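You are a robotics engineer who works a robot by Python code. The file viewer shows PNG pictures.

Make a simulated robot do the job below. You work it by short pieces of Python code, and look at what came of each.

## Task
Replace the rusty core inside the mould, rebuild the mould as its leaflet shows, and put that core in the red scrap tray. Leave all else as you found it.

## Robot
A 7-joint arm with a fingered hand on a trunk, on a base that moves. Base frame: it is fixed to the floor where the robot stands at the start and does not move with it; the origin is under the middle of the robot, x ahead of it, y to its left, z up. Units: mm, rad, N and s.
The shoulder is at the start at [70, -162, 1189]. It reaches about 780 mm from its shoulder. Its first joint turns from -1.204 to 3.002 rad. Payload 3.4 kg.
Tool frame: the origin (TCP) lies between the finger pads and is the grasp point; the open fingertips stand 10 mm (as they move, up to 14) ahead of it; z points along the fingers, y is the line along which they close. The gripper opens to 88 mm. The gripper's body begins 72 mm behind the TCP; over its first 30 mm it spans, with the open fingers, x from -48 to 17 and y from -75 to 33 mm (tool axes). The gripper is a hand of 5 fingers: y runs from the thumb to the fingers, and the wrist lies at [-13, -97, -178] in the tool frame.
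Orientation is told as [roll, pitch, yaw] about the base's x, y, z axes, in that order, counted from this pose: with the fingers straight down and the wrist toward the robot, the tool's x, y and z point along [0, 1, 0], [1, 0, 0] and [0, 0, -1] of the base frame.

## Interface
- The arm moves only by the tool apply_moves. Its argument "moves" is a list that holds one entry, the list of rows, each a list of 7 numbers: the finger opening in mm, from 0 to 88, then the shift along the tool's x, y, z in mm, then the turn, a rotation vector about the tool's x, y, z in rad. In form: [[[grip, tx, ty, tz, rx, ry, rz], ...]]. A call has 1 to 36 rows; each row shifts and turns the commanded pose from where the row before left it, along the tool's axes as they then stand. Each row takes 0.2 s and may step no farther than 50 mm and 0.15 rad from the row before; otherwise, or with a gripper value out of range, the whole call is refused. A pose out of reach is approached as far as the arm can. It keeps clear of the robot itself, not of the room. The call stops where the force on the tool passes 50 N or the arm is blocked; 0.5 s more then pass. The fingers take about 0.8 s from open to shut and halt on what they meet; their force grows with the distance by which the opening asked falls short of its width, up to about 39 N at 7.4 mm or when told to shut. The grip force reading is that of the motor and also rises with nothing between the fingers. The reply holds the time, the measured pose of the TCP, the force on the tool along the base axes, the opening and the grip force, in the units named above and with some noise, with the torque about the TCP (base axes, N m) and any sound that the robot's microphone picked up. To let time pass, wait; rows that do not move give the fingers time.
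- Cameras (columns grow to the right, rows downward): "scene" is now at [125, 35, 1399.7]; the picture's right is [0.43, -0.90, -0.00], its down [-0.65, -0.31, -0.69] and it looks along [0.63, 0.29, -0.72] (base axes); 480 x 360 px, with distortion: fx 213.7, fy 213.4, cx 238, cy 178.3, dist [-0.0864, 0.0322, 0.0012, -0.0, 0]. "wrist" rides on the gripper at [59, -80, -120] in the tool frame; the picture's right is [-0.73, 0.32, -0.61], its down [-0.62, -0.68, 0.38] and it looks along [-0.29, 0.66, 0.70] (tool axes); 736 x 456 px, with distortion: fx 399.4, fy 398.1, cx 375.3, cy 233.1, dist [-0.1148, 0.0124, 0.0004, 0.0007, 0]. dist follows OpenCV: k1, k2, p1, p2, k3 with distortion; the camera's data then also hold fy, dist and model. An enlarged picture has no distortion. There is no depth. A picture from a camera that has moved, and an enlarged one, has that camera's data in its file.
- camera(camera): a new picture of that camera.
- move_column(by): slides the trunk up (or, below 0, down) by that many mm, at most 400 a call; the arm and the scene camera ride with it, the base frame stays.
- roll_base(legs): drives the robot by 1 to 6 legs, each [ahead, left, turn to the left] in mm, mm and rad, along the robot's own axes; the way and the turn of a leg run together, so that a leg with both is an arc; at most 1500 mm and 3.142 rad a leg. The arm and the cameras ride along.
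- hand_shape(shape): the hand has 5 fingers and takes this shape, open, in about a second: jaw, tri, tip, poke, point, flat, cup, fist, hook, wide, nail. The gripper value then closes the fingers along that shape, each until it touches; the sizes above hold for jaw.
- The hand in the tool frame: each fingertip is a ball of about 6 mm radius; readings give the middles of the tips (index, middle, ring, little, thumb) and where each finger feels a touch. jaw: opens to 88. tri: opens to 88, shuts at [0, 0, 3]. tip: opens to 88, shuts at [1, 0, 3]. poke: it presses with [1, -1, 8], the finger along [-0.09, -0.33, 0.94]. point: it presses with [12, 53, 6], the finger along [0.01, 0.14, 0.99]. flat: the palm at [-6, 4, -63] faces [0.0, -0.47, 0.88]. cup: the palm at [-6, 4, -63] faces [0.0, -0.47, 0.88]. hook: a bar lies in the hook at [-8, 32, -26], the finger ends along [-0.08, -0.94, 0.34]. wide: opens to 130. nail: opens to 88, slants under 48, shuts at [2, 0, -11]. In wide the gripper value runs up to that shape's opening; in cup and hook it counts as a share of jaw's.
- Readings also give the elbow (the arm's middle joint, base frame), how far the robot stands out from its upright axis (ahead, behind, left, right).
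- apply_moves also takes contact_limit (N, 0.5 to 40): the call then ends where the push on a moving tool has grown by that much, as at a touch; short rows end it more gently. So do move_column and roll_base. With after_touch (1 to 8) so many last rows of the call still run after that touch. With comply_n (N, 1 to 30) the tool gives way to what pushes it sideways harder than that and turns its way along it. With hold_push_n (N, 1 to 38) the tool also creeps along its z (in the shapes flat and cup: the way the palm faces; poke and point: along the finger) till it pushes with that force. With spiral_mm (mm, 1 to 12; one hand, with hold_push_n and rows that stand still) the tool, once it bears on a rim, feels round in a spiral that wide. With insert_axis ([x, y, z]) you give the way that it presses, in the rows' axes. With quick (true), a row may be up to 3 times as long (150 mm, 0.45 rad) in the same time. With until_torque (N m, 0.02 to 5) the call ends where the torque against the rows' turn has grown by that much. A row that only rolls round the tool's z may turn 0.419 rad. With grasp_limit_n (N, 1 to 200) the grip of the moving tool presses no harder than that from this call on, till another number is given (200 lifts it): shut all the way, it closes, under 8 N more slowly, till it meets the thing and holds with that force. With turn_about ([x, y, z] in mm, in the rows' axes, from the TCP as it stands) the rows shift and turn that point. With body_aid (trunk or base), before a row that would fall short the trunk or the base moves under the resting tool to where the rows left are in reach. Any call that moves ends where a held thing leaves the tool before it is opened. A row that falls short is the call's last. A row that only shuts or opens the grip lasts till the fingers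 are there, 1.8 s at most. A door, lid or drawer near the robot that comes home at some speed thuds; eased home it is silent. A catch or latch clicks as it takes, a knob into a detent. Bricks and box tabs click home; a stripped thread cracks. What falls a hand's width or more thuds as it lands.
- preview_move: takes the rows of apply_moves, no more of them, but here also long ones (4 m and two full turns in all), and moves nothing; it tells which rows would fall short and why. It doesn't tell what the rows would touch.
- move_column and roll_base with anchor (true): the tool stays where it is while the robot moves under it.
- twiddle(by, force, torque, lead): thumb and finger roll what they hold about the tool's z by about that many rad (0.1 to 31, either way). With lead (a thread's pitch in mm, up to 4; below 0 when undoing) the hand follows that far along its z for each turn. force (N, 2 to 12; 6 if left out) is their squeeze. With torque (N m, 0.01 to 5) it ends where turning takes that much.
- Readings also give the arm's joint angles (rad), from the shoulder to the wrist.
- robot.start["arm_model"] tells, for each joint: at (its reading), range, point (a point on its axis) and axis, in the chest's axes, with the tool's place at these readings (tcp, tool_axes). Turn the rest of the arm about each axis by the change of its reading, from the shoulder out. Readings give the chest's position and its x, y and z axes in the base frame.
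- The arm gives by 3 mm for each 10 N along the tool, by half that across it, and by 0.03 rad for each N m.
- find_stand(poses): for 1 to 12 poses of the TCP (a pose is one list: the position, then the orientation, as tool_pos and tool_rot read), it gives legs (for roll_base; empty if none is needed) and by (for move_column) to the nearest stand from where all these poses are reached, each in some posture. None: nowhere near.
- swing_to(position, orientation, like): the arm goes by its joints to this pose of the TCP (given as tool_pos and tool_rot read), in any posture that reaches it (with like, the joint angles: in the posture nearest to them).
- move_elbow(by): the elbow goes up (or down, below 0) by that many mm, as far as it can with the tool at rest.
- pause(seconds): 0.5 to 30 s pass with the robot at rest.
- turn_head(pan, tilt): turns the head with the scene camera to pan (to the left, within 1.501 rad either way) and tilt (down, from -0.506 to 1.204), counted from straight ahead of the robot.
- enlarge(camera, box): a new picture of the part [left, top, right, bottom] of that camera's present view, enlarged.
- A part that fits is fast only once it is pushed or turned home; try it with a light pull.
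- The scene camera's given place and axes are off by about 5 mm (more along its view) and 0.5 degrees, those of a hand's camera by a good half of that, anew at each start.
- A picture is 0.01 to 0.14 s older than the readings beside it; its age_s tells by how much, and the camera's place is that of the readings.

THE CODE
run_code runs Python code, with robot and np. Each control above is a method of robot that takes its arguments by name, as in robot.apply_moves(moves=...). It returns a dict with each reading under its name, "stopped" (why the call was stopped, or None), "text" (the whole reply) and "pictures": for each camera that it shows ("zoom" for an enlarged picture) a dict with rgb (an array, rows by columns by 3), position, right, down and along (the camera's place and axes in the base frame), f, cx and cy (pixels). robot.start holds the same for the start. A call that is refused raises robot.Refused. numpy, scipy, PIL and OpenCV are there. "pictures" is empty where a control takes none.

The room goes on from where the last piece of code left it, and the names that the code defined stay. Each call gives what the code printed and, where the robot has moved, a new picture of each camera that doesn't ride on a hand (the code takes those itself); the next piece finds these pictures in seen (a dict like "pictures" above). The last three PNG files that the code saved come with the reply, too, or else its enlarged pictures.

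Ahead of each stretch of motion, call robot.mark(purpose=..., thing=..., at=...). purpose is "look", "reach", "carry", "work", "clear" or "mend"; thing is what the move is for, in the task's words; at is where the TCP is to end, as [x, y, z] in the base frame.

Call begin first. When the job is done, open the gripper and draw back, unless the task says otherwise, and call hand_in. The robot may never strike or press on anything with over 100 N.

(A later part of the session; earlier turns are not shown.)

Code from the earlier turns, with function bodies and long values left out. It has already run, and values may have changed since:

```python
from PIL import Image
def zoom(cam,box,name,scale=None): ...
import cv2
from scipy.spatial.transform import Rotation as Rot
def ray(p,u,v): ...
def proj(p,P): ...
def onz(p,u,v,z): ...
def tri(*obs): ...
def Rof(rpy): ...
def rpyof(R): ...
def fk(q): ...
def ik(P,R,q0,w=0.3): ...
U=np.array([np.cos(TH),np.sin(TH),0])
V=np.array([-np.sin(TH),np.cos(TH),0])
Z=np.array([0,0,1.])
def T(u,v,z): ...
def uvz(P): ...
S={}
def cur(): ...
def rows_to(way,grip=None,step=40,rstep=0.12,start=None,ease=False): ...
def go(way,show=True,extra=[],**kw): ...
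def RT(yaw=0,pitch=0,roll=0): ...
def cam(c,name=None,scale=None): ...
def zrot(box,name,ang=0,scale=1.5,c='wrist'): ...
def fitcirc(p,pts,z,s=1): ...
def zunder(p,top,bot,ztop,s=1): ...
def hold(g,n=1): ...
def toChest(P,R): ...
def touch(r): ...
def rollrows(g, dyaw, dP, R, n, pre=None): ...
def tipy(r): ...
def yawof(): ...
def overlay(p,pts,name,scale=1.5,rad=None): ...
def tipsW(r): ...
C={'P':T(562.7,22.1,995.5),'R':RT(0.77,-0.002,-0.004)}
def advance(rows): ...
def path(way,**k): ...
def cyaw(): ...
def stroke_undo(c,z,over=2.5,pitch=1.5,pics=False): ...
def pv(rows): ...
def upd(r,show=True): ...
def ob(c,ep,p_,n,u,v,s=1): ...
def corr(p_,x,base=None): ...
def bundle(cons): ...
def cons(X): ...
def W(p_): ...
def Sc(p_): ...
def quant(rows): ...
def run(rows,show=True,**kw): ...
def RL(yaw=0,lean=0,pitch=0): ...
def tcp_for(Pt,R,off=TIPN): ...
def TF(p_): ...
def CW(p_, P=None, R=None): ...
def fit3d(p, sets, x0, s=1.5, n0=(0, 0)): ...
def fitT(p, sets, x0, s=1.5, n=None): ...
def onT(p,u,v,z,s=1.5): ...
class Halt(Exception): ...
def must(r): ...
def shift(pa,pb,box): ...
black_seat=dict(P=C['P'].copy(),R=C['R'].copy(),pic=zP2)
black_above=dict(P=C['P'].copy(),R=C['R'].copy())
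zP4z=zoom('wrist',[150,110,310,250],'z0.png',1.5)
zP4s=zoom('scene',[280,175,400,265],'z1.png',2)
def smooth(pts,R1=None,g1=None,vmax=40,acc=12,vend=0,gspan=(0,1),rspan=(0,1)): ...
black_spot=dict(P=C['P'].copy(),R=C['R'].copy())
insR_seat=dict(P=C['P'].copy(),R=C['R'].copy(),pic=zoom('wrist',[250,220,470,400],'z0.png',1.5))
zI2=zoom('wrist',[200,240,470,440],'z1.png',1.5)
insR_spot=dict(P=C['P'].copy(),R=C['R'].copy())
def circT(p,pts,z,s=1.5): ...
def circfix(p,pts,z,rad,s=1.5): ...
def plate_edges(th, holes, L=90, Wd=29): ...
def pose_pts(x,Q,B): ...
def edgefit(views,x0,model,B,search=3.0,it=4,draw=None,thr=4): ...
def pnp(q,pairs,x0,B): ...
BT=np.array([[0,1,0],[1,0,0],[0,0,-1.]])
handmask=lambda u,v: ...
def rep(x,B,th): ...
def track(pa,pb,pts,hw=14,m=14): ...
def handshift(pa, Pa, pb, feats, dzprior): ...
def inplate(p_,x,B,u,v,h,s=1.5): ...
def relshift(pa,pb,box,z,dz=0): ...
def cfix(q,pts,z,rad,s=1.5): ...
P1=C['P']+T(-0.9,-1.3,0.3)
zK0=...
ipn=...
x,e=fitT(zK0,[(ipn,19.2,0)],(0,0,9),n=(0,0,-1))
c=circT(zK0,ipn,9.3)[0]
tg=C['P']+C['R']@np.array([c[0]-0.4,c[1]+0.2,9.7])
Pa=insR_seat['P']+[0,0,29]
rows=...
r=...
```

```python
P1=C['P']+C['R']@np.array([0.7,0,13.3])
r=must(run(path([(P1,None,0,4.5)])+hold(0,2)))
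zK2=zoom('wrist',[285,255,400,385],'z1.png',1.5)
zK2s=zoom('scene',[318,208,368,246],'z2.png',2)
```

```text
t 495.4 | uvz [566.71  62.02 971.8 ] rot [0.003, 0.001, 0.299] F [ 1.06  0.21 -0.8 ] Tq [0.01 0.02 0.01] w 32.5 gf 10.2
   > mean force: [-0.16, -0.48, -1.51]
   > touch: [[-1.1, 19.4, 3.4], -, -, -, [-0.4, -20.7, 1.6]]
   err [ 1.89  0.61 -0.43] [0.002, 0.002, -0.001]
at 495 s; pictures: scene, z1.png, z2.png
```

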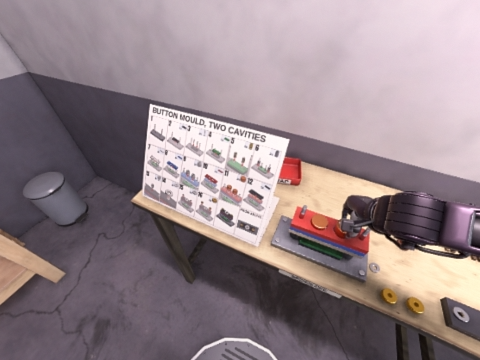

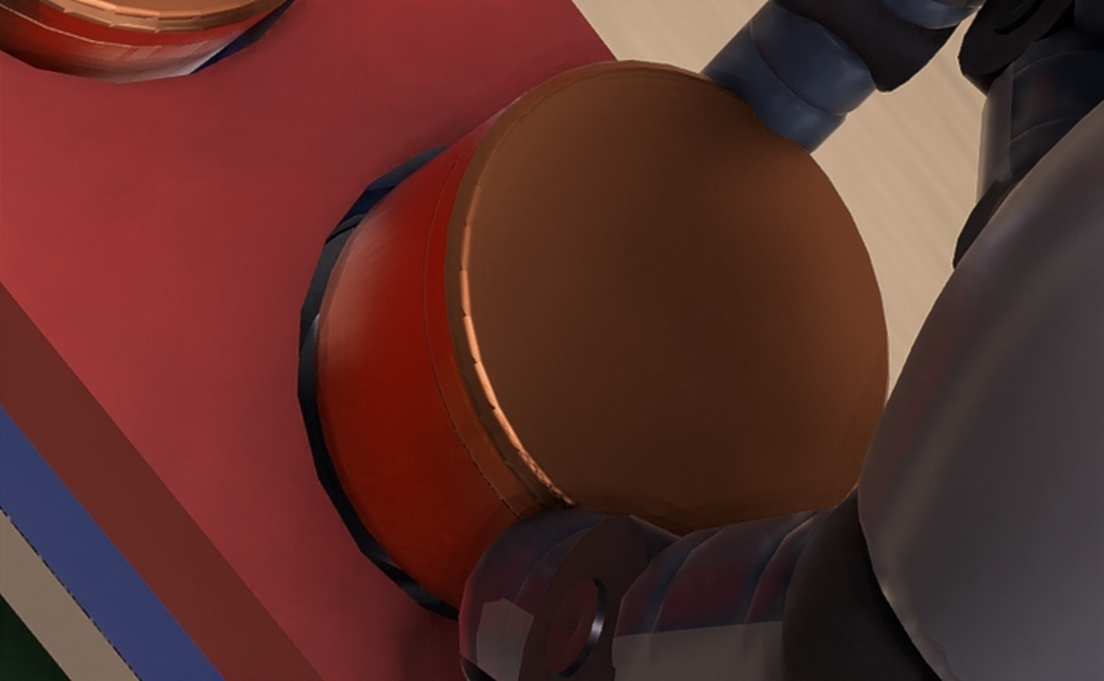

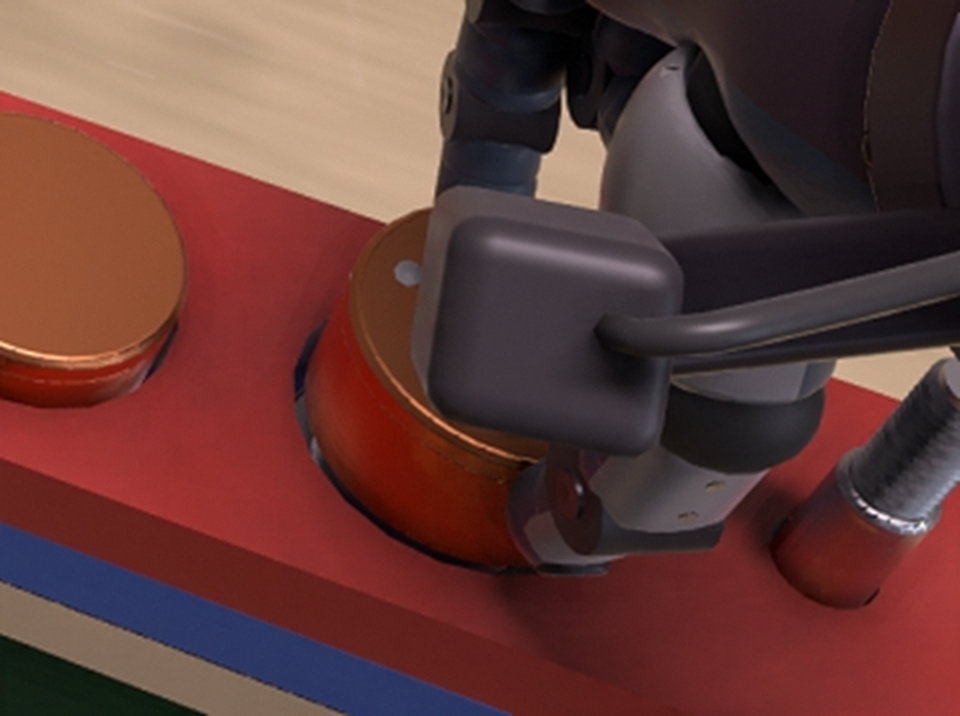

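```python
q=CW(zK2);zt=947.3+0.9
print('hole',cfix(q,[(445,147),(420,155),(365,190),(326,245),(303,310),(298,390),(317,475),(358,550),(415,600),(455,619)],zt,20.4))
for g in (0.7,1.5,2.3,3): print('insert bottom',g,cfix(q,[(400,185),(355,228),(325,285),(316,360),(326,440),(360,520),(410,577),(455,605)],zt+g,19.9))
ipo=[(630,66),(560,85),(500,150),(470,260),(485,370),(540,470),(870,450),(888,360),(865,240),(815,155),(710,80)]
print(fitT(zK2,[(ipo,19.0,0)],(0,0,0)))
for h in (972,973,974): print('top',h,cfix(q,ipo,h,19.0))
q=Sc(zK2s)
print('scene hole',cfix(q,[(320,328),(298,370),(296,410),(315,462),(360,512),(420,552),(500,573)],949.3,20.4,2))
for g in (0.7,1.5,2.3,3): print('scene insert',g,cfix(q,[(312,355),(307,400),(322,450),(365,505),(420,545),(495,565)],949.3+g,19.9,2))
```

```text
hole (array([564.54,  60.69]), 0.11)
insert bottom 0.7 (array([565.05,  60.02]), 0.14)
insert bottom 1.5 (array([564.64,  60.15]), 0.16)
insert bottom 2.3 (array([564.23,  60.28]), 0.18)
insert bottom 3 (array([563.87,  60.39]), 0.2)
(array([-0.44,  0.11, -0.23,  0.05, -0.01]), 0.081)
top 972 (array([565.49,  60.77]), 0.3)
top 973 (array([564.66,  60.99]), 0.26)
top 974 (array([563.82,  61.21]), 0.23)
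scene hole (array([565.95,  61.15]), 0.17)
scene insert 0.7 (array([566.14,  60.57]), 0.2)
scene insert 1.5 (array([565.57,  60.74]), 0.21)
scene insert 2.3 (array([565.  ,  60.92]), 0.21)
scene insert 3 (array([564.49,  61.07]), 0.22)
at 495 s; pictures: none, as the robot has not moved
```

```python
P1=C['P']+T(0.2,0.45,-0.5)
r=run(path([(P1,None,0,1),(P1-[0,0,4],None,0,1.4),(P1-[0,0,17],None,0,2.2)]),contact_limit=4)
zK3=zoom('wrist',[250,220,470,400],'z1.png',1.5)
```

```text
t 498.1 | uvz [566.31  60.98 958.7 ] rot [0.003, 0.001, 0.299] F [-1.04 -1.74 -1.3 ] Tq [0.01 0.01 0.01] w 32.6 gf 10.0
   > touch: [[-0.8, 19.2, 4.1], -, -, -, [-0.6, -20.7, 1.6]]
   > stopped in row 10: the force on the tool changed by as much as was asked; the commanded pose now lies on the row's line, as far along as the tool got
   C [564.98  61.89 958.72]
at 498 s; pictures: scene, z1.png
```

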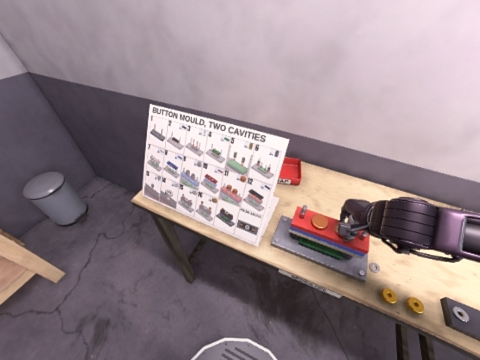

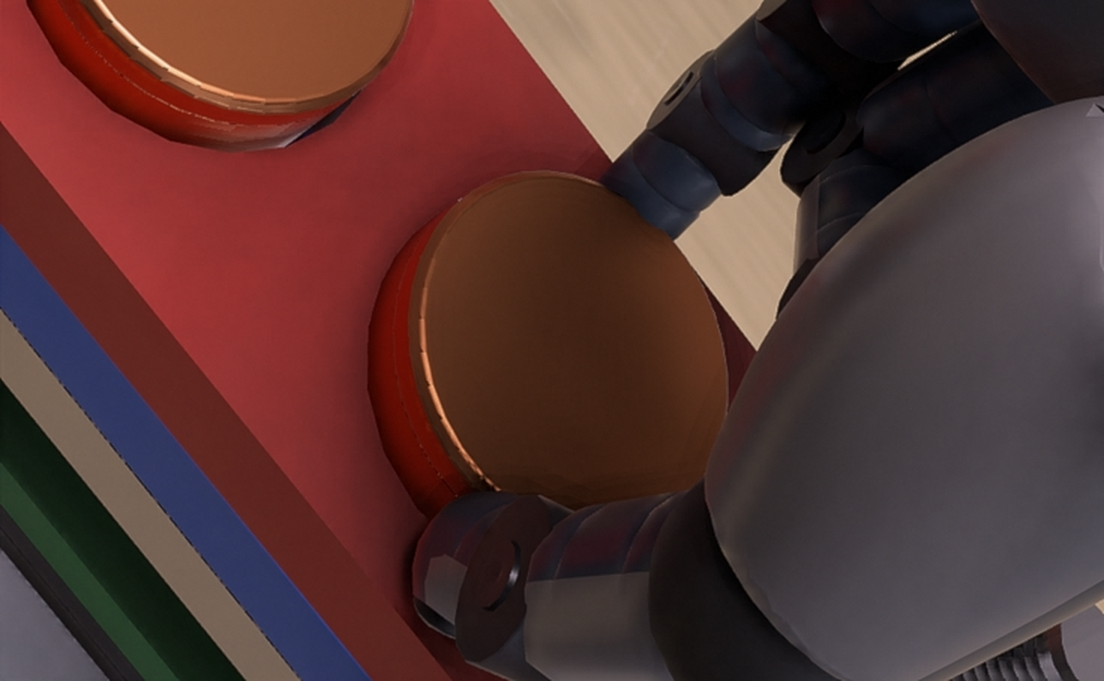

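```python
C['P']=C['P']+T(0.9,-0.4,0)
robot.mark(purpose='work',thing='right orange insert of the mould',at=(C['P']-[0,0,1.5]).tolist())
r=must(run(path([(C['P']-[0,0,1.4],None,0,1)])+hold(0,2)))
robot.mark(purpose='clear',thing='right orange insert of the mould',at=T(563,20,1022).tolist())
r=must(run([[52,0,0,-0.8,0,0,0]],False))
r=must(run(smooth([C['P']+[0,0,30],T(565,48,1012),T(560,-10,1022)],RT(0.2),70,vmax=35,acc=12,gspan=(0.3,1),rspan=(0.3,1)),False))
r=upd(robot.hand_shape(shape='jaw'),False);S['gcmd']=88
robot.mark(purpose='reach',thing='black top plate of the mould',at=black_spot['P'].tolist())
rows=smooth([T(545,-150,1000),T(528,-280,935),black_spot['P']+[0,0,45],black_spot['P']+[0,0,22]],black_spot['R'],76,vmax=45,acc=12,gspan=(0,0.6),rspan=(0,0.7))
if pv(rows):
    r=must(run(rows+hold(76)));print(r['fingertips'])
    zB0=cam('wrist','w1.png')
    zB0s=zoom('scene',[280,190,380,265],'z2.png',2)
```

```text
t 498.9 | uvz [565.76  61.29 958.1 ] rot [0.002, -0.002, 0.298] F [ 1.17 -1.34  3.5 ] Tq [-0.01 -0.08  0.01] w 34.2 gf 10.0
   > mean force: [1.08, -1.12, 2.24]
   > touch: [[0.6, 19.9, 4.6], -, -, -, [-0.8, -21.5, 3.6]]
   err [-0.13 -0.2   0.78] [0.002, -0.001, -0.002]
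every row is in reach
t 505.8 | uvz [ 522.9  -296.48  874.4 ] rot [0.002, -0.004, 0.021] F [ 0.18 -0.14  0.7 ] Tq [-0.01  0.03  0.04] w 78.6 gf 0.0
   err [-2.1  -1.55 -0.18] [0.0, -0.003, 0.001]
[[5.4, 38.0, 5.2], [-9.3, 43.5, 4.3], [-22.9, 44.0, 0.2], [-35.6, 43.1, -13.3], [0.2, -44.2, 3.1]]
at 506 s; pictures: scene, w1.png, z2.png
```

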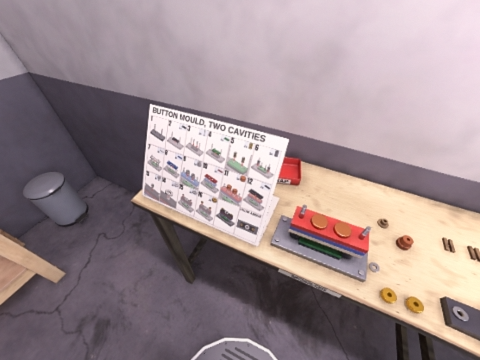

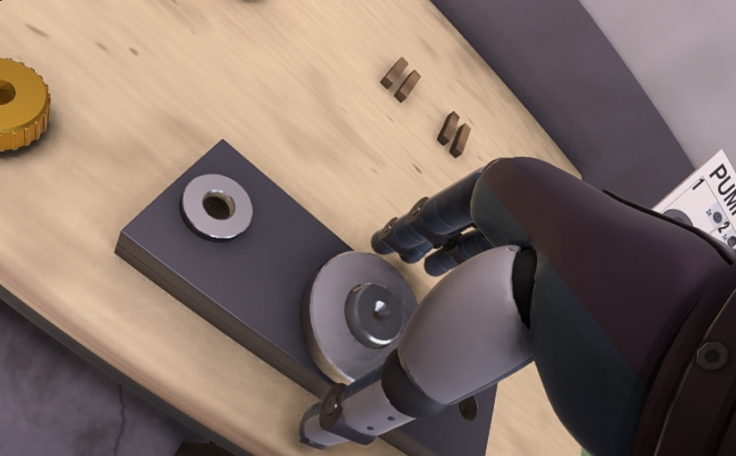

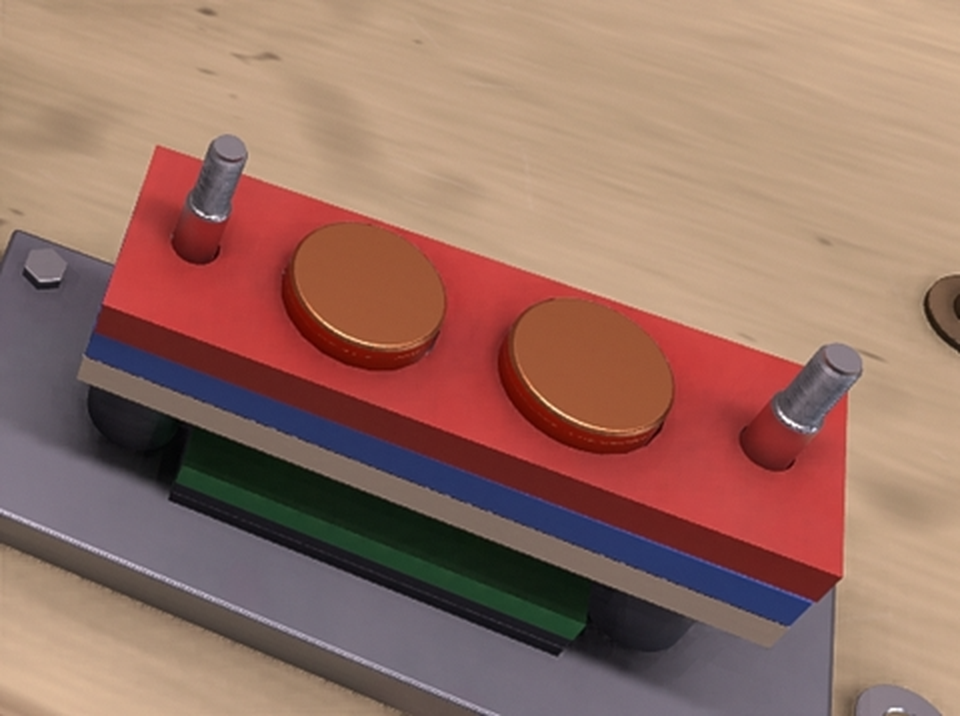

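```python
blackM=plate_edges(22,[(-72,6.5,0)])
ringpoly=np.array([(295,300),(320,240),(380,225),(440,260),(440,340),(340,395),(300,360)],np.float32)
mask2=lambda u,v: handmask(u,v) or cv2.pointPolygonTest(ringpoly,(float(u),float(v)),False)>=0
def fitblack(p_,pairs,draw=None,th=22):
    x,e=pnp(TF(p_),pairs,np.array([0,0,-8,0,0,0.]),BT)
    x,e2,n=edgefit([(TF(p_),mask2)],x,blackM,BT,draw=draw,thr=3,search=2.5,it=5);print(x[:3],e,e2,n,rep(x,BT,22));return x
xbs=fitblack(black_seat['pic'],[((29,90,0),(238,108)),((-29,90,0),(124,207)),((-29,90,-22),(113,236)),((29,-90,0),(534,364))],'z0.png')
xba=fitblack(black_above['pic'],[((29,90,0),(236,110)),((-29,90,0),(121,207)),((-29,90,-22),(113,233)),((0,-72,0),(501,406)),((29,-90,0),(530,368))],'z1.png')
xbp=fitblack(black_spot['pic'],[((29,90,0),(237,107)),((-29,90,0),(121,203)),((-29,90,-22),(114,232)),((0,-72,0),(503,406)),((29,-90,0),(532,369))])
xb0=fitblack(zB0,[((29,90,0),(223,139)),((-29,90,0),(121,231)),((-29,90,-22),(115,252)),((0,-72,0),(468,408)),((29,-90,0),(496,380))],'z2.png')
```

```text
[-2.45  2.24 -7.43] 0.65 0.16 124 ([array([68.94,  3.71, 16.44]), array([-75.  ,   1.89,  12.67])], [-0.0263, -0.0257, -0.0123])
[-1.79  1.   -6.18] 0.95 0.2 126 ([array([69.68,  3.32, 17.38]), array([-74.25,  -0.01,  14.22])], [-0.0223, -0.0298, -0.0228])
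[-1.74  0.88 -6.88] 0.57 0.19 125 ([array([69.77,  3.56, 16.49]), array([-74.15,  -0.37,  13.72])], [-0.0196, -0.033, -0.027])
[-2.94  3.59 15.18] 1.89 0.11 115 ([array([68.34,  5.93, 39.28]), array([-75.55,   2.33,  35.04])], [-0.0298, -0.025, -0.0247])
at 506 s; pictures: z0.png, z1.png, z2.png
```

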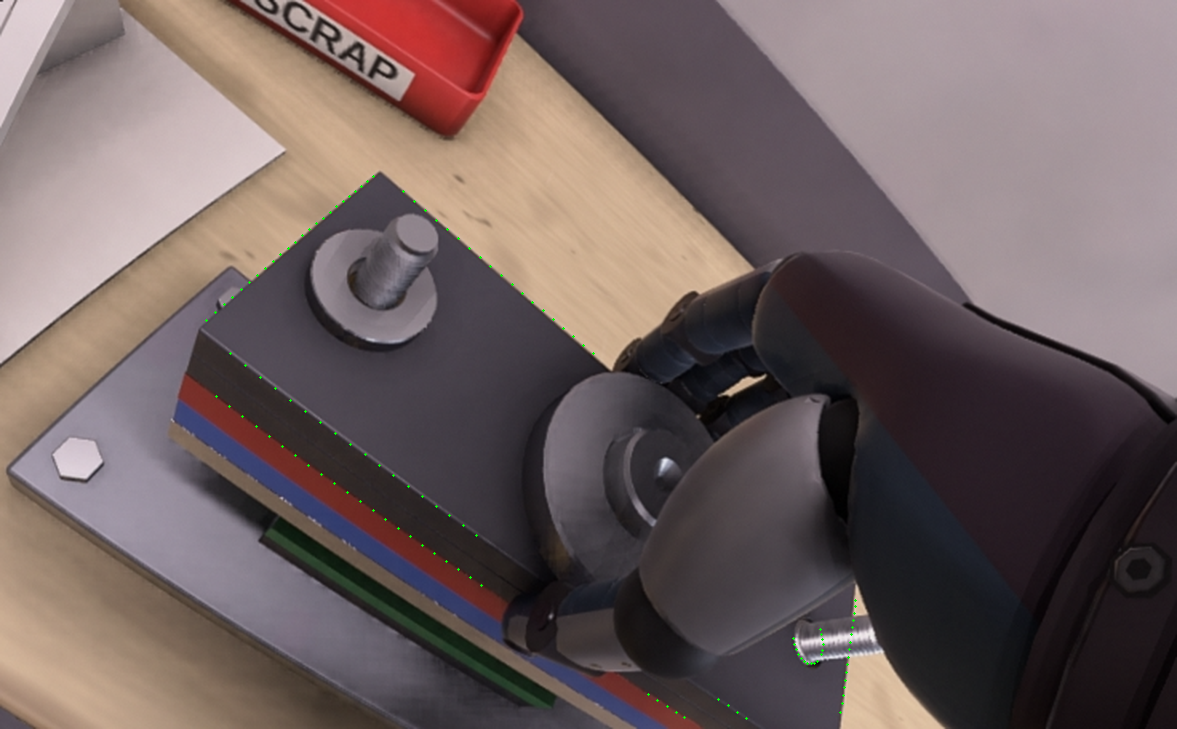

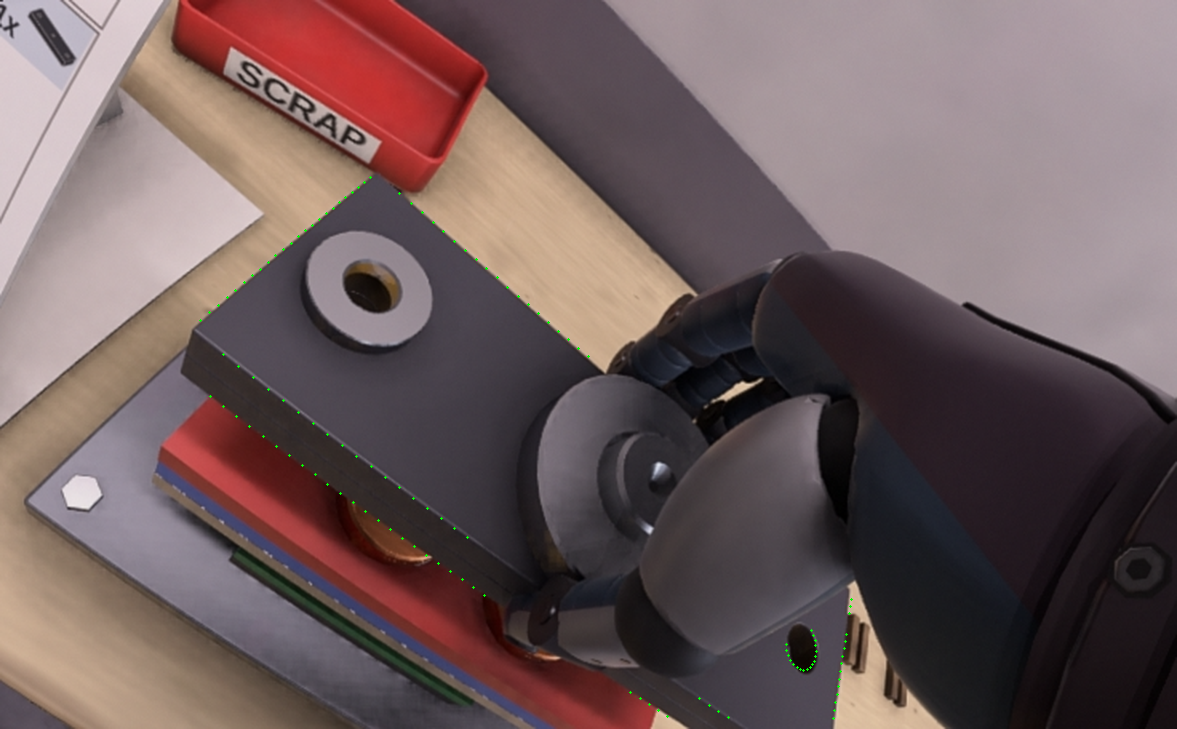

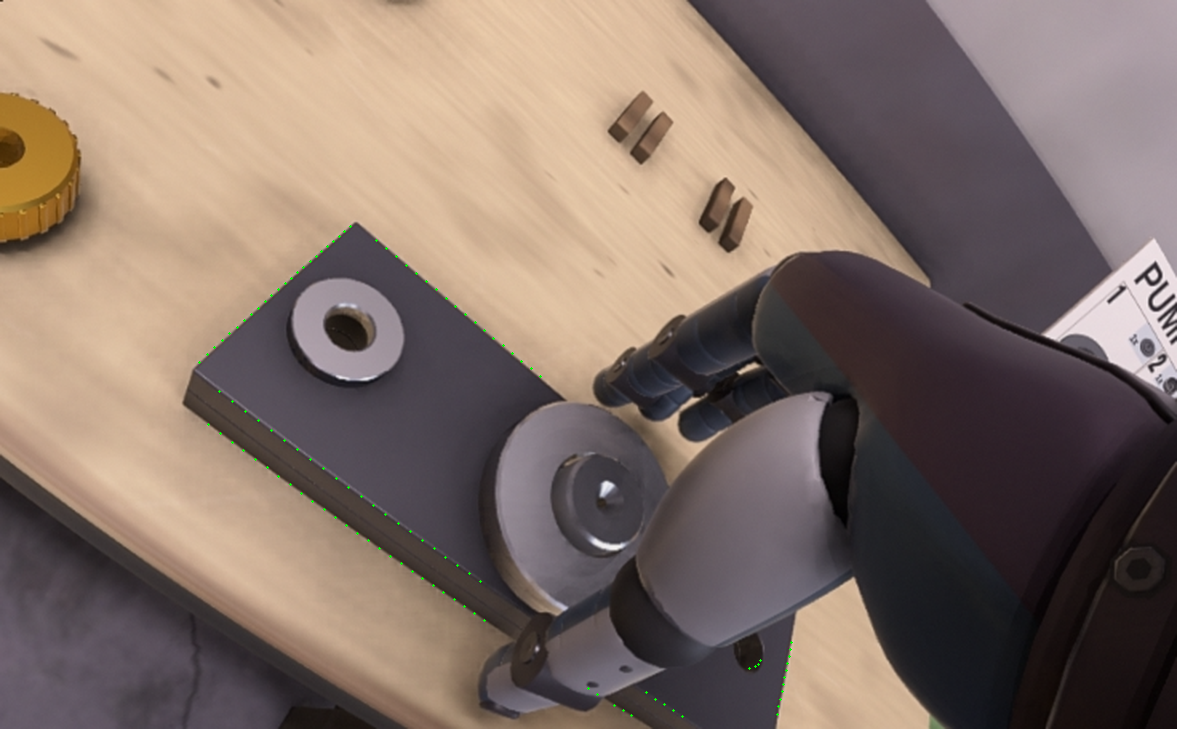

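```python
for th,hr in ((20,6.5),(19,6.5),(20,6.0),(21,6.5),(20,7)):
    M_=plate_edges(th,[(-72,hr,0)]);print(th,hr)
    for nm,p_,x0 in (('above',black_above['pic'],xba),('spot',black_spot['pic'],xbp),('now',zB0,xb0)):
        x,e2,n=edgefit([(TF(p_),mask2)],x0,M_,BT,thr=3,search=2.5,it=6);print('   ',nm,x[:3],e2,n,np.round(x[3:],4).tolist())
```

```text
20 6.5
    above [-2.37  0.17 -7.24] 0.19 128 [-0.0066, -0.0043, -0.0165]
    spot [-2.33 -0.03 -7.98] 0.1 127 [-0.0047, -0.0079, -0.0218]
    now [-3.45  2.83 14.13] 0.1 119 [-0.0128, 0.0001, -0.0193]
19 6.5
    above [-2.64 -0.22 -7.76] 0.1 127 [0.001, 0.008, -0.0128]
    spot [-2.62 -0.48 -8.55] 0.1 130 [0.0033, 0.0045, -0.0182]
    now [-3.73  2.4  13.52] 0.09 118 [-0.0031, 0.0145, -0.016]
20 6.0
    above [-2.35  0.26 -7.21] 0.12 127 [-0.007, -0.0046, -0.0154]
    spot [-2.32  0.02 -7.98] 0.11 127 [-0.0049, -0.0077, -0.0211]
    now [-3.44  2.87 14.15] 0.1 117 [-0.0128, 0.0003, -0.019]
21 6.5
    above [-2.05  0.66 -6.63] 0.2 129 [-0.0151, -0.018, -0.0196]
    spot [-2.04  0.43 -7.42] 0.19 127 [-0.0124, -0.0208, -0.0246]
    now [-3.2   3.23 14.68] 0.1 117 [-0.0213, -0.0127, -0.0221]
20 7
    above [-2.35  0.3  -7.17] 0.11 127 [-0.0065, -0.0043, -0.0149]
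    spot [-2.33  0.06 -7.96] 0.11 127 [-0.0045, -0.0073, -0.0203]
    now [-3.45  2.88 14.14] 0.1 118 [-0.0124, 0.0005, -0.0184]
at 506 s; pictures: none, as the robot has not moved
```

```python
blackM=plate_edges(19.6,[(-72,6.5,0)])
def fitb(p_,x0,**k):
    x,e2,n=edgefit([(TF(p_),mask2)],x0,blackM,BT,thr=3,search=k.pop('search',2.5),it=7,**k);print(x[:3],e2,n,rep(x,BT,20));return x
xbs=fitb(black_seat['pic'],xbs);xba=fitb(black_above['pic'],xba)
C['P']=C['P']+T(-1.5,-1.1,0)
tg=C['P']+C['R']@np.array([-1.0,2.5,22.0])
r=must(run(path([(C['P']+C['R']@np.array([-1.0,2.5,5]),None,80,6),(tg,None,76,6)])+hold(0,4),grasp_limit_n=28));print(r['fingertips'])
zB1=cam('wrist','w1.png')
zB1z=zoom('wrist',[150,110,310,250],'z0.png',1.5)
xb1=fitb(zB1,xba)
```

```text
[-3.16  1.19 -8.69] 0.1 120 ([array([68.72,  1.4 , 11.74]), array([-75.27,   0.77,  10.87])], [-0.006, 0.0051, -0.0044])
[-2.49  0.01 -7.47] 0.1 128 ([array([69.44,  1.08, 12.78]), array([-74.55,  -1.08,  12.29])], [-0.0034, 0.0004, -0.015])
t 509.3 | uvz [ 526.68 -296.38  852.7 ] rot [0.004, -0.002, 0.023] F [-0.87 -1.36 -0.7 ] Tq [0.03 0.09 0.09] w 48.7 gf 28.0
   > mean force: [-1.27, -0.83, 0.17]
   > touch: [[5.8, 32.2, 4.1], [-8.6, 31.4, 3.1], [-22.5, 29.7, 0.7], [-35.2, 30.5, -7.0], [0.8, -27.6, 2.4]]
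   err [0.65 0.55 0.12] [0.002, -0.001, 0.003]
[[5.6, 34.6, 5.1], [-8.9, 33.5, 3.0], [-22.9, 33.8, -0.2], [-36.0, 34.2, -10.1], [0.9, -30.1, 2.5]]
[ 0.79  2.98 -3.2 ] 0.2 78 ([array([70.94,  6.  , 22.37]), array([-72.49,  -0.04,  11.12])], [-0.0783, -0.0016, -0.0419])
at 509 s; pictures: scene, w1.png, z0.png
```

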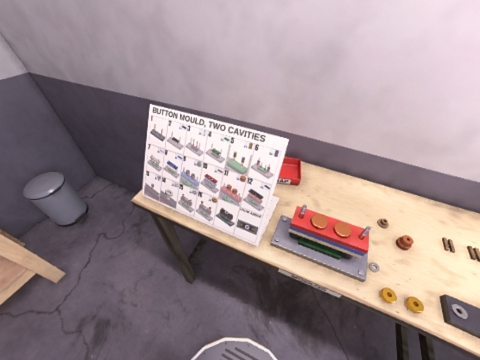

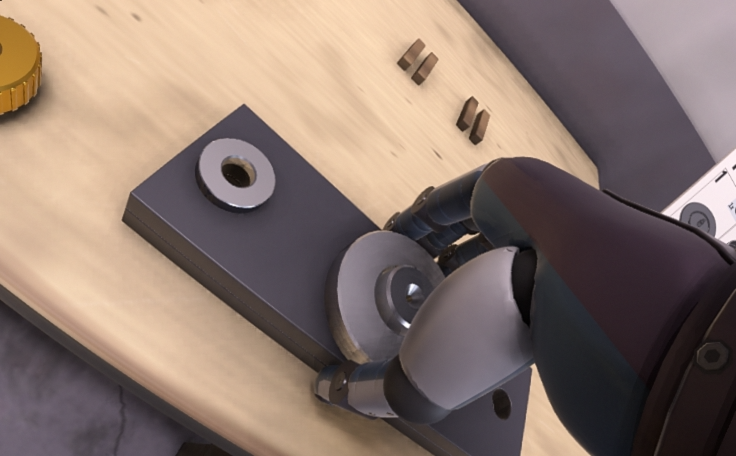

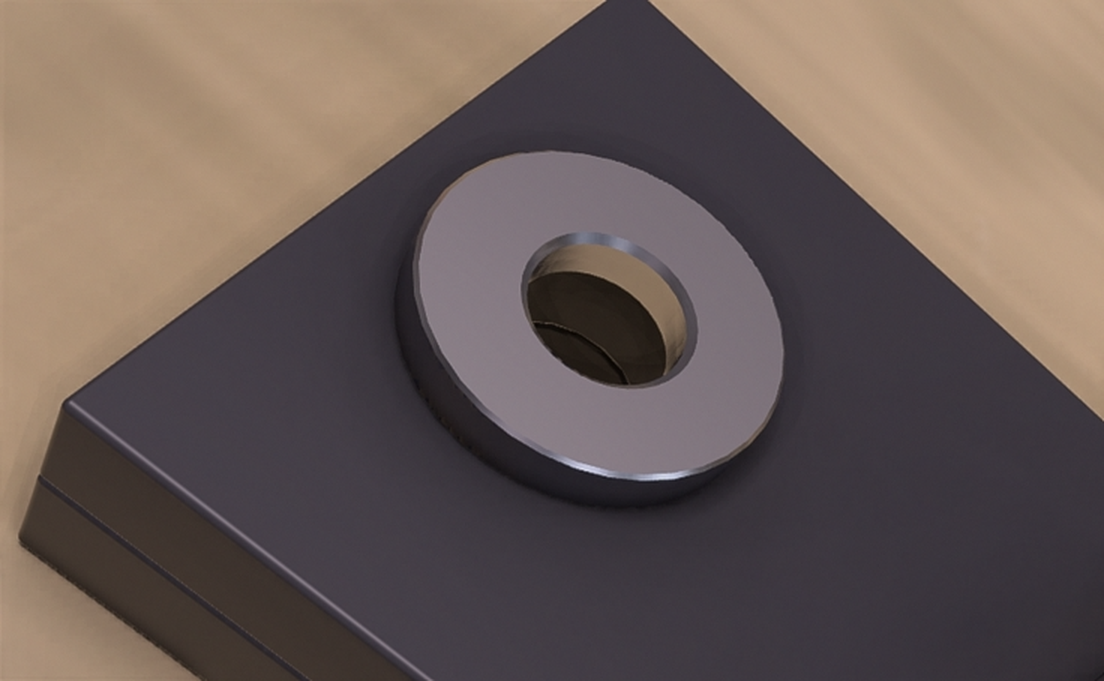

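```python
xb1,e=pnp(TF(zB1),[((29,90,0),(244,104)),((-29,90,0),(131,192)),((-29,90,-19.6),(122,219)),((0,-72,0),(502,404)),((29,-90,0),(531,368))],xba,BT);xb1=fitb(zB1,xb1)
print('washer now',inplate(zB1z,xb1,BT,609,310,4),'before',inplate(zP4z,xba,BT,580,345,4))
robot.mark(purpose='carry',thing='black top plate of the mould',at=black_seat['P'].tolist())
Pa=black_above['P']-[0,0,1]
rows=smooth([C['P']+[0,0,25],T(531,-270,940),T(548,-150,1010),T(560,-20,1021),Pa+T(0,-15,3),Pa],black_above['R'],vmax=32,acc=5)
print(len(rows))
if pv(rows):
    r=must(run(rows+hold(0,2)));print(r['joint angles'])
    zB2=cam('wrist','w1.png')
    zB2z=zoom('wrist',[150,110,310,250],'z0.png',1.5)
    zB2s=zoom('scene',[280,175,400,265],'z1.png',2)
```

```text
[-2.12  2.82 -7.15] 0.1 125 ([array([69.64,  6.01, 13.44]), array([-74.21,  -0.42,  12.25])], [-0.0082, 0.0009, -0.0446])
washer now [-0.29 72.2   4.  ] before [ 0.21 72.26  4.  ]
21
every row is in reach
t 514.8 | uvz [ 563.48   93.88 1014.  ] rot [0.004, -0.004, 0.021] F [ 0.31  0.04 -5.3 ] Tq [-0.    0.03 -0.01] w 48.2 gf 27.6
   > mean force: [0.02, -0.1, -6.03]
   > touch: [[4.7, 32.6, 4.9], [-8.7, 31.3, 3.5], [-23.2, 31.2, -0.2], [-34.8, 30.3, -7.6], [0.6, -26.1, 2.3]]
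   err [-0.43  2.7  -0.49] [0.002, -0.003, 0.001]
[2.007, 0.557, -2.053, 2.22, -2.103, 1.223, -1.347]
at 515 s; pictures: scene, w1.png, z0.png, z1.png
```

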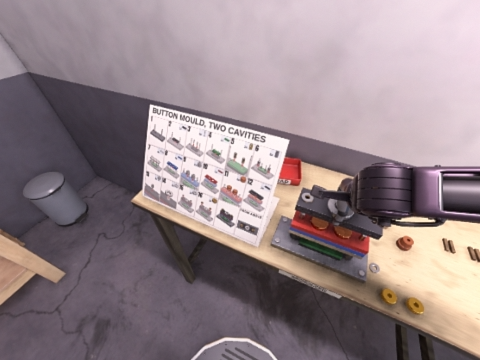

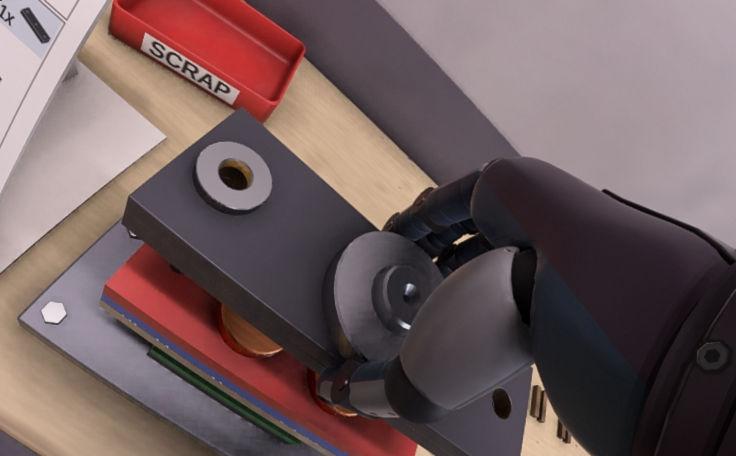

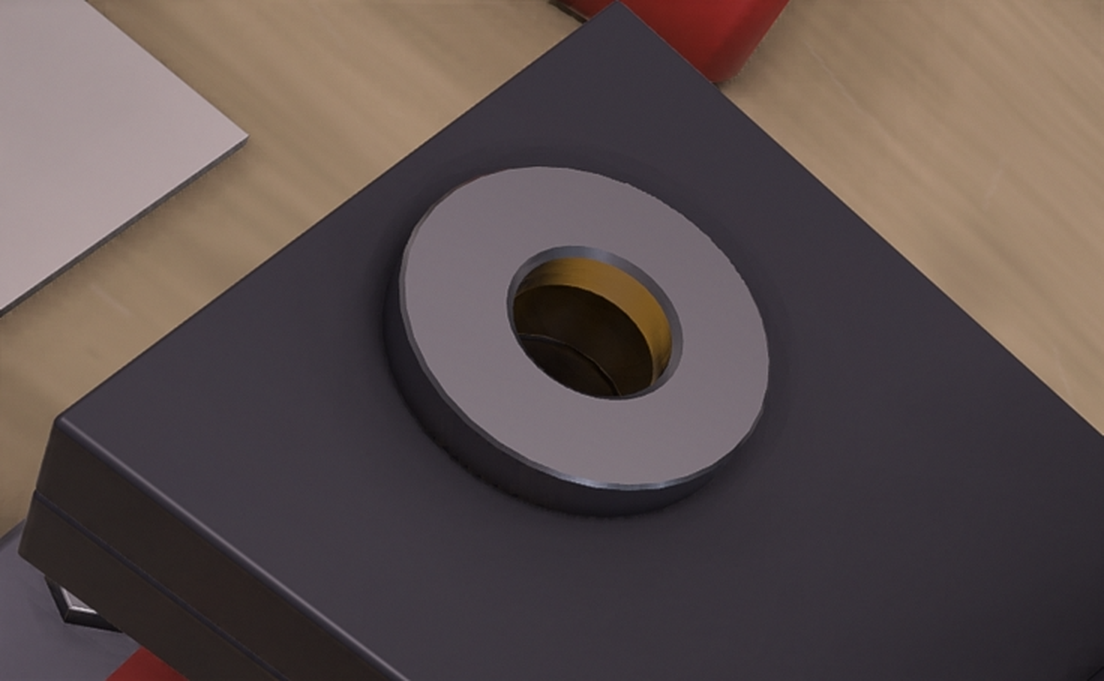

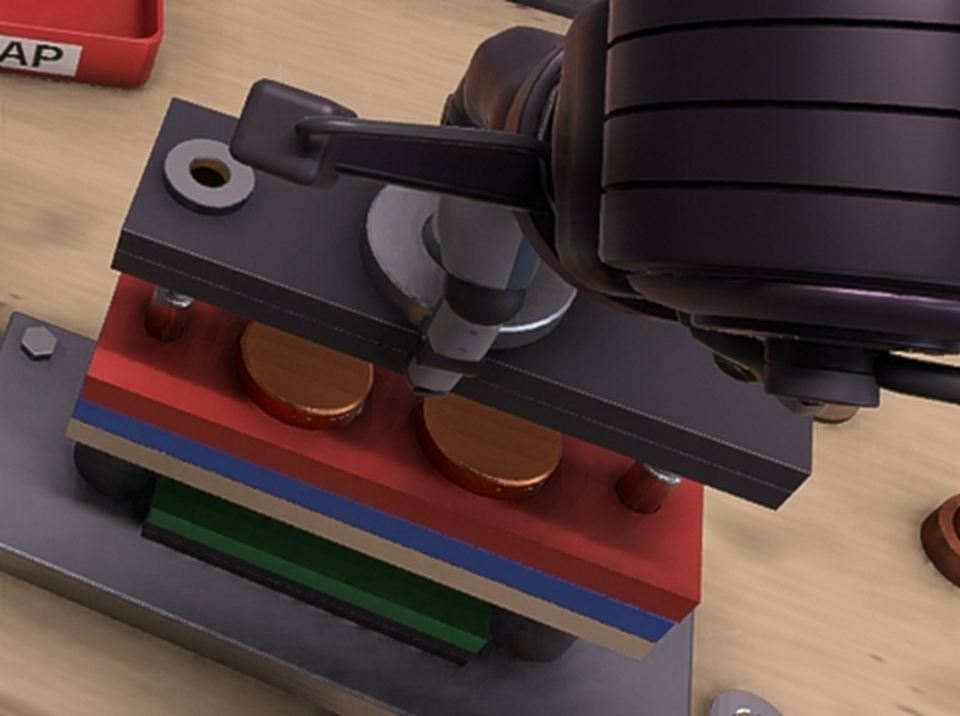

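```python
xb2,e=pnp(TF(zB2),[((29,90,0),(242,108)),((-29,90,0),(129,195)),((-29,90,-19.6),(121,222)),((0,-72,0),(501,403)),((29,-90,0),(531,367))],xba,BT);xb2=fitb(zB2,xb2,draw='z0.png')
print('washer',inplate(zB2z,xb2,BT,595,323,4))
hs=handshift(black_above['pic'],black_above['P']-[0,0,0.5],zB2,[(51,308,862),(100,292,940),(160,135,843),(20,314,857),(147,347,880),(262,108,845),(190,64,857),(292,436,880),(537,402,850),(220,330,952)],1.0)
# aligned pose in the tool frame at 'above'
Rr=Rot.from_rotvec(hs[3:]).as_matrix()
for nm,ref in (('seat ref',np.array([-3.16,1.19,-0.0244])),('above ref',np.array([-2.49,0.01,-0.015]))):
    d=(hs[:3]+Rr@xb2[:3])[:2]-ref[:2];print(nm,'plate offset tool x,y',d,'yaw',xb2[5]-hs[5]-ref[2],'tilt',xb2[3:5]-xbs[3:5],hs[3:5])
def sc_plate(q,pts,z):
    P=np.array([uvz(onz(Sc(q),u/2,v/2,z)) for u,v in pts]);return P
a=sc_plate(zP4s,[(178,101),(130,238),(833,471)],1024.5);b=sc_plate(zB2s,[(174,98),(122,231),(811,472)],1024.2)
ra=sc_plate(zP4s,[(87,372),(698,602)],949.3);rb=sc_plate(zB2s,[(88,374),(698,602)],949.3)
print(a,b,ra,rb,sep='\n')
```

```text
[-1.9   2.89 -6.11] 0.17 122 ([array([69.51,  6.22, 15.63]), array([-74.3 ,  -0.26,  12.13])], [-0.0245, -0.0052, -0.045])
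washer [-0.37 72.16  4.  ]
[(53.75, 312.5, 0.99), (104.0, 297.0, 0.98), (161.75, 138.25, 0.99), (22.5, 318.5, 0.99), (150.5, 350.5, 0.98), (263.75, 110.25, 0.96), (191.25, 67.0, 0.99), (296.5, 438.75, 0.96), (540.25, 408.0, 0.79), (221.0, 321.75, 0.84)]
hand shift [ 0.28 -0.96  1.76] [-12.12  13.    -3.11] 8.390772719814176
seat ref plate offset tool x,y [1.46 0.67] yaw -0.017484193173496792 tilt [-0.02 -0.01] [-0.01  0.01]
above ref plate offset tool x,y [0.79 1.85] yaw -0.026884193173496794 tilt [-0.02 -0.01] [-0.01  0.01]
[[ 591.15  178.96 1024.5 ]
 [ 533.27  179.05 1024.5 ]
 [ 537.16   -0.5  1024.5 ]]
[[ 593.12  180.38 1024.2 ]
 [ 535.81  181.78 1024.2 ]
 [ 535.51    3.95 1024.2 ]]
[[536.65 178.92 949.3 ]
 [536.93  -0.21 949.3 ]]
[[536.74 178.44 949.3 ]
 [537.6   -0.59 949.3 ]]
at 515 s; pictures: z0.png
```

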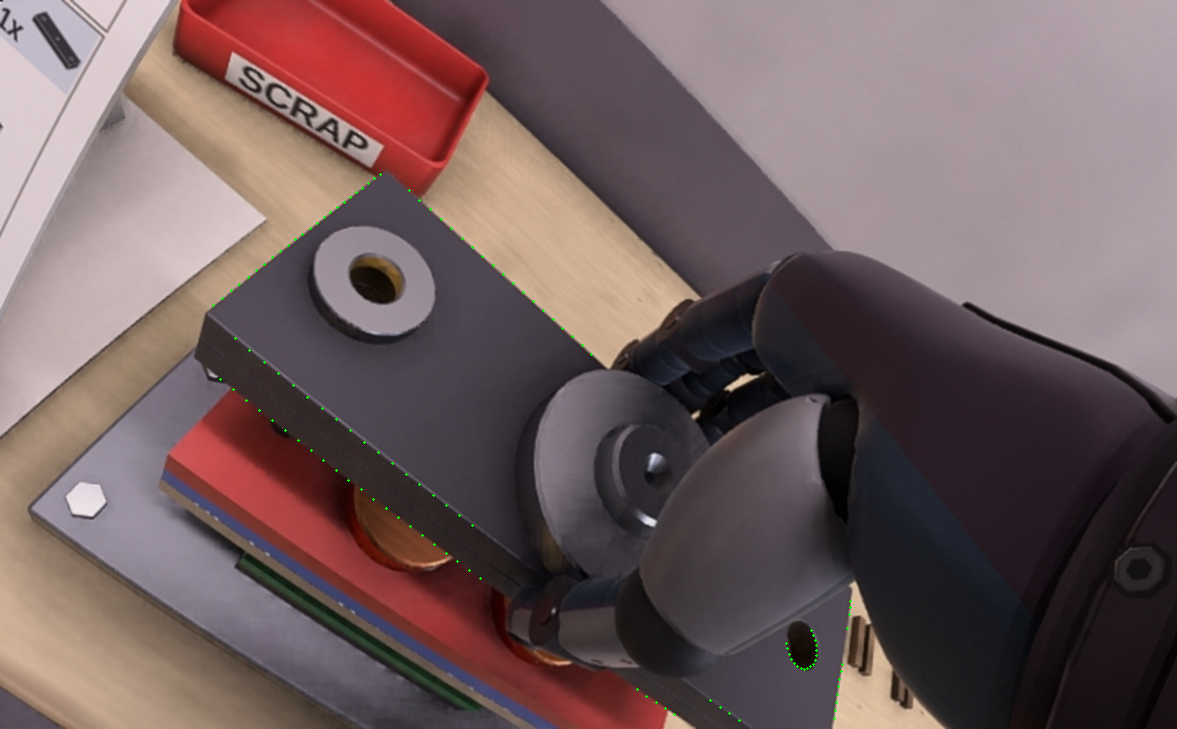

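```python
hs=handshift(black_above['pic'],black_above['P']-[0,0,0.5],zB2,[(51,308,862),(100,292,940),(160,135,843),(20,314,857),(147,347,880),(190,64,857),(292,436,880),(110,30,850),(300,45,872)],0.5)
Rr=Rot.from_rotvec(hs[3:]).as_matrix()
for nm,ref in (('seat ref',np.array([-3.16,1.19,-0.0244])),('above ref',np.array([-2.49,0.01,-0.015]))):
    d=(hs[:3]+Rr@xb2[:3])[:2]-ref[:2];print(nm,'plate offset tool x,y',d,'yaw',round(xb2[5]-hs[5]-ref[2],4),'tilt',np.round(xb2[3:5]-xbs[3:5],4).tolist())
# direct: red plate's visible edges in the same picture
zt=1014.3-947.8
for nm,p_,pts in (('above',black_above['pic'],[(100,281),(409,441)]),('now',zB2,[(104,286),(413,443)])):
    print(nm,onT(p_,*pts[0],zt,1))
```

```text
[(53.75, 312.5, 0.99), (104.0, 297.0, 0.98), (161.75, 138.25, 0.99), (22.5, 318.5, 0.99), (150.5, 350.5, 0.98), (191.25, 67.0, 0.99), (296.5, 438.75, 0.96), (110.75, 33.25, 0.99), (300.75, 47.75, 0.99)]
hand shift [2.33 0.28 0.94] [-4.2   3.93  2.18] 0.892751846909151
seat ref plate offset tool x,y [3.55 1.95] yaw -0.0228 tilt [-0.0184, -0.0102]
above ref plate offset tool x,y [2.88 3.13] yaw -0.0322 tilt [-0.0184, -0.0102]
above [ 87.54 -26.83  66.5 ]
now [ 84.95 -27.55  66.5 ]
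at 515 s; pictures: none, as the robot has not moved
```

```python
C['P']=C['P']+T(-0.2,2.0,-0.3)
Rn=Rot.from_rotvec(0.018*U+0.011*V+0.019*Z).as_matrix()@C['R']
P1=C['P']+T(-1.0,-3.9,-4)
r=must(run(path([(P1,Rn,0,2.5)]),False))
r=run(path([(P1-[0,0,12],None,0,2),(P1-[0,0,22],None,0,2.5)]),contact_limit=4)
zB3=cam('wrist','w1.png')
zB3a=zoom('wrist',[190,140,285,215],'z0.png',1.5)
zB3b=zoom('wrist',[465,378,540,430],'z1.png',1.5)
```

```text
t 518.1 | uvz [563.67  88.45 986.8 ] rot [0.023, 0.009, 0.038] F [-0.34  0.88 -5.2 ] Tq [-0.01 -0.01  0.  ] w 48.2 gf 28.3
   > touch: [[5.5, 32.2, 5.3], [-9.1, 30.9, 3.0], [-21.7, 31.5, -0.1], [-35.1, 30.0, -6.5], [-0.3, -26.2, 3.0]]
   err [ 0.99 -0.79 -1.36] [0.003, -0.001, -0.001]
at 518 s; pictures: scene, w1.png, z0.png, z1.png
```

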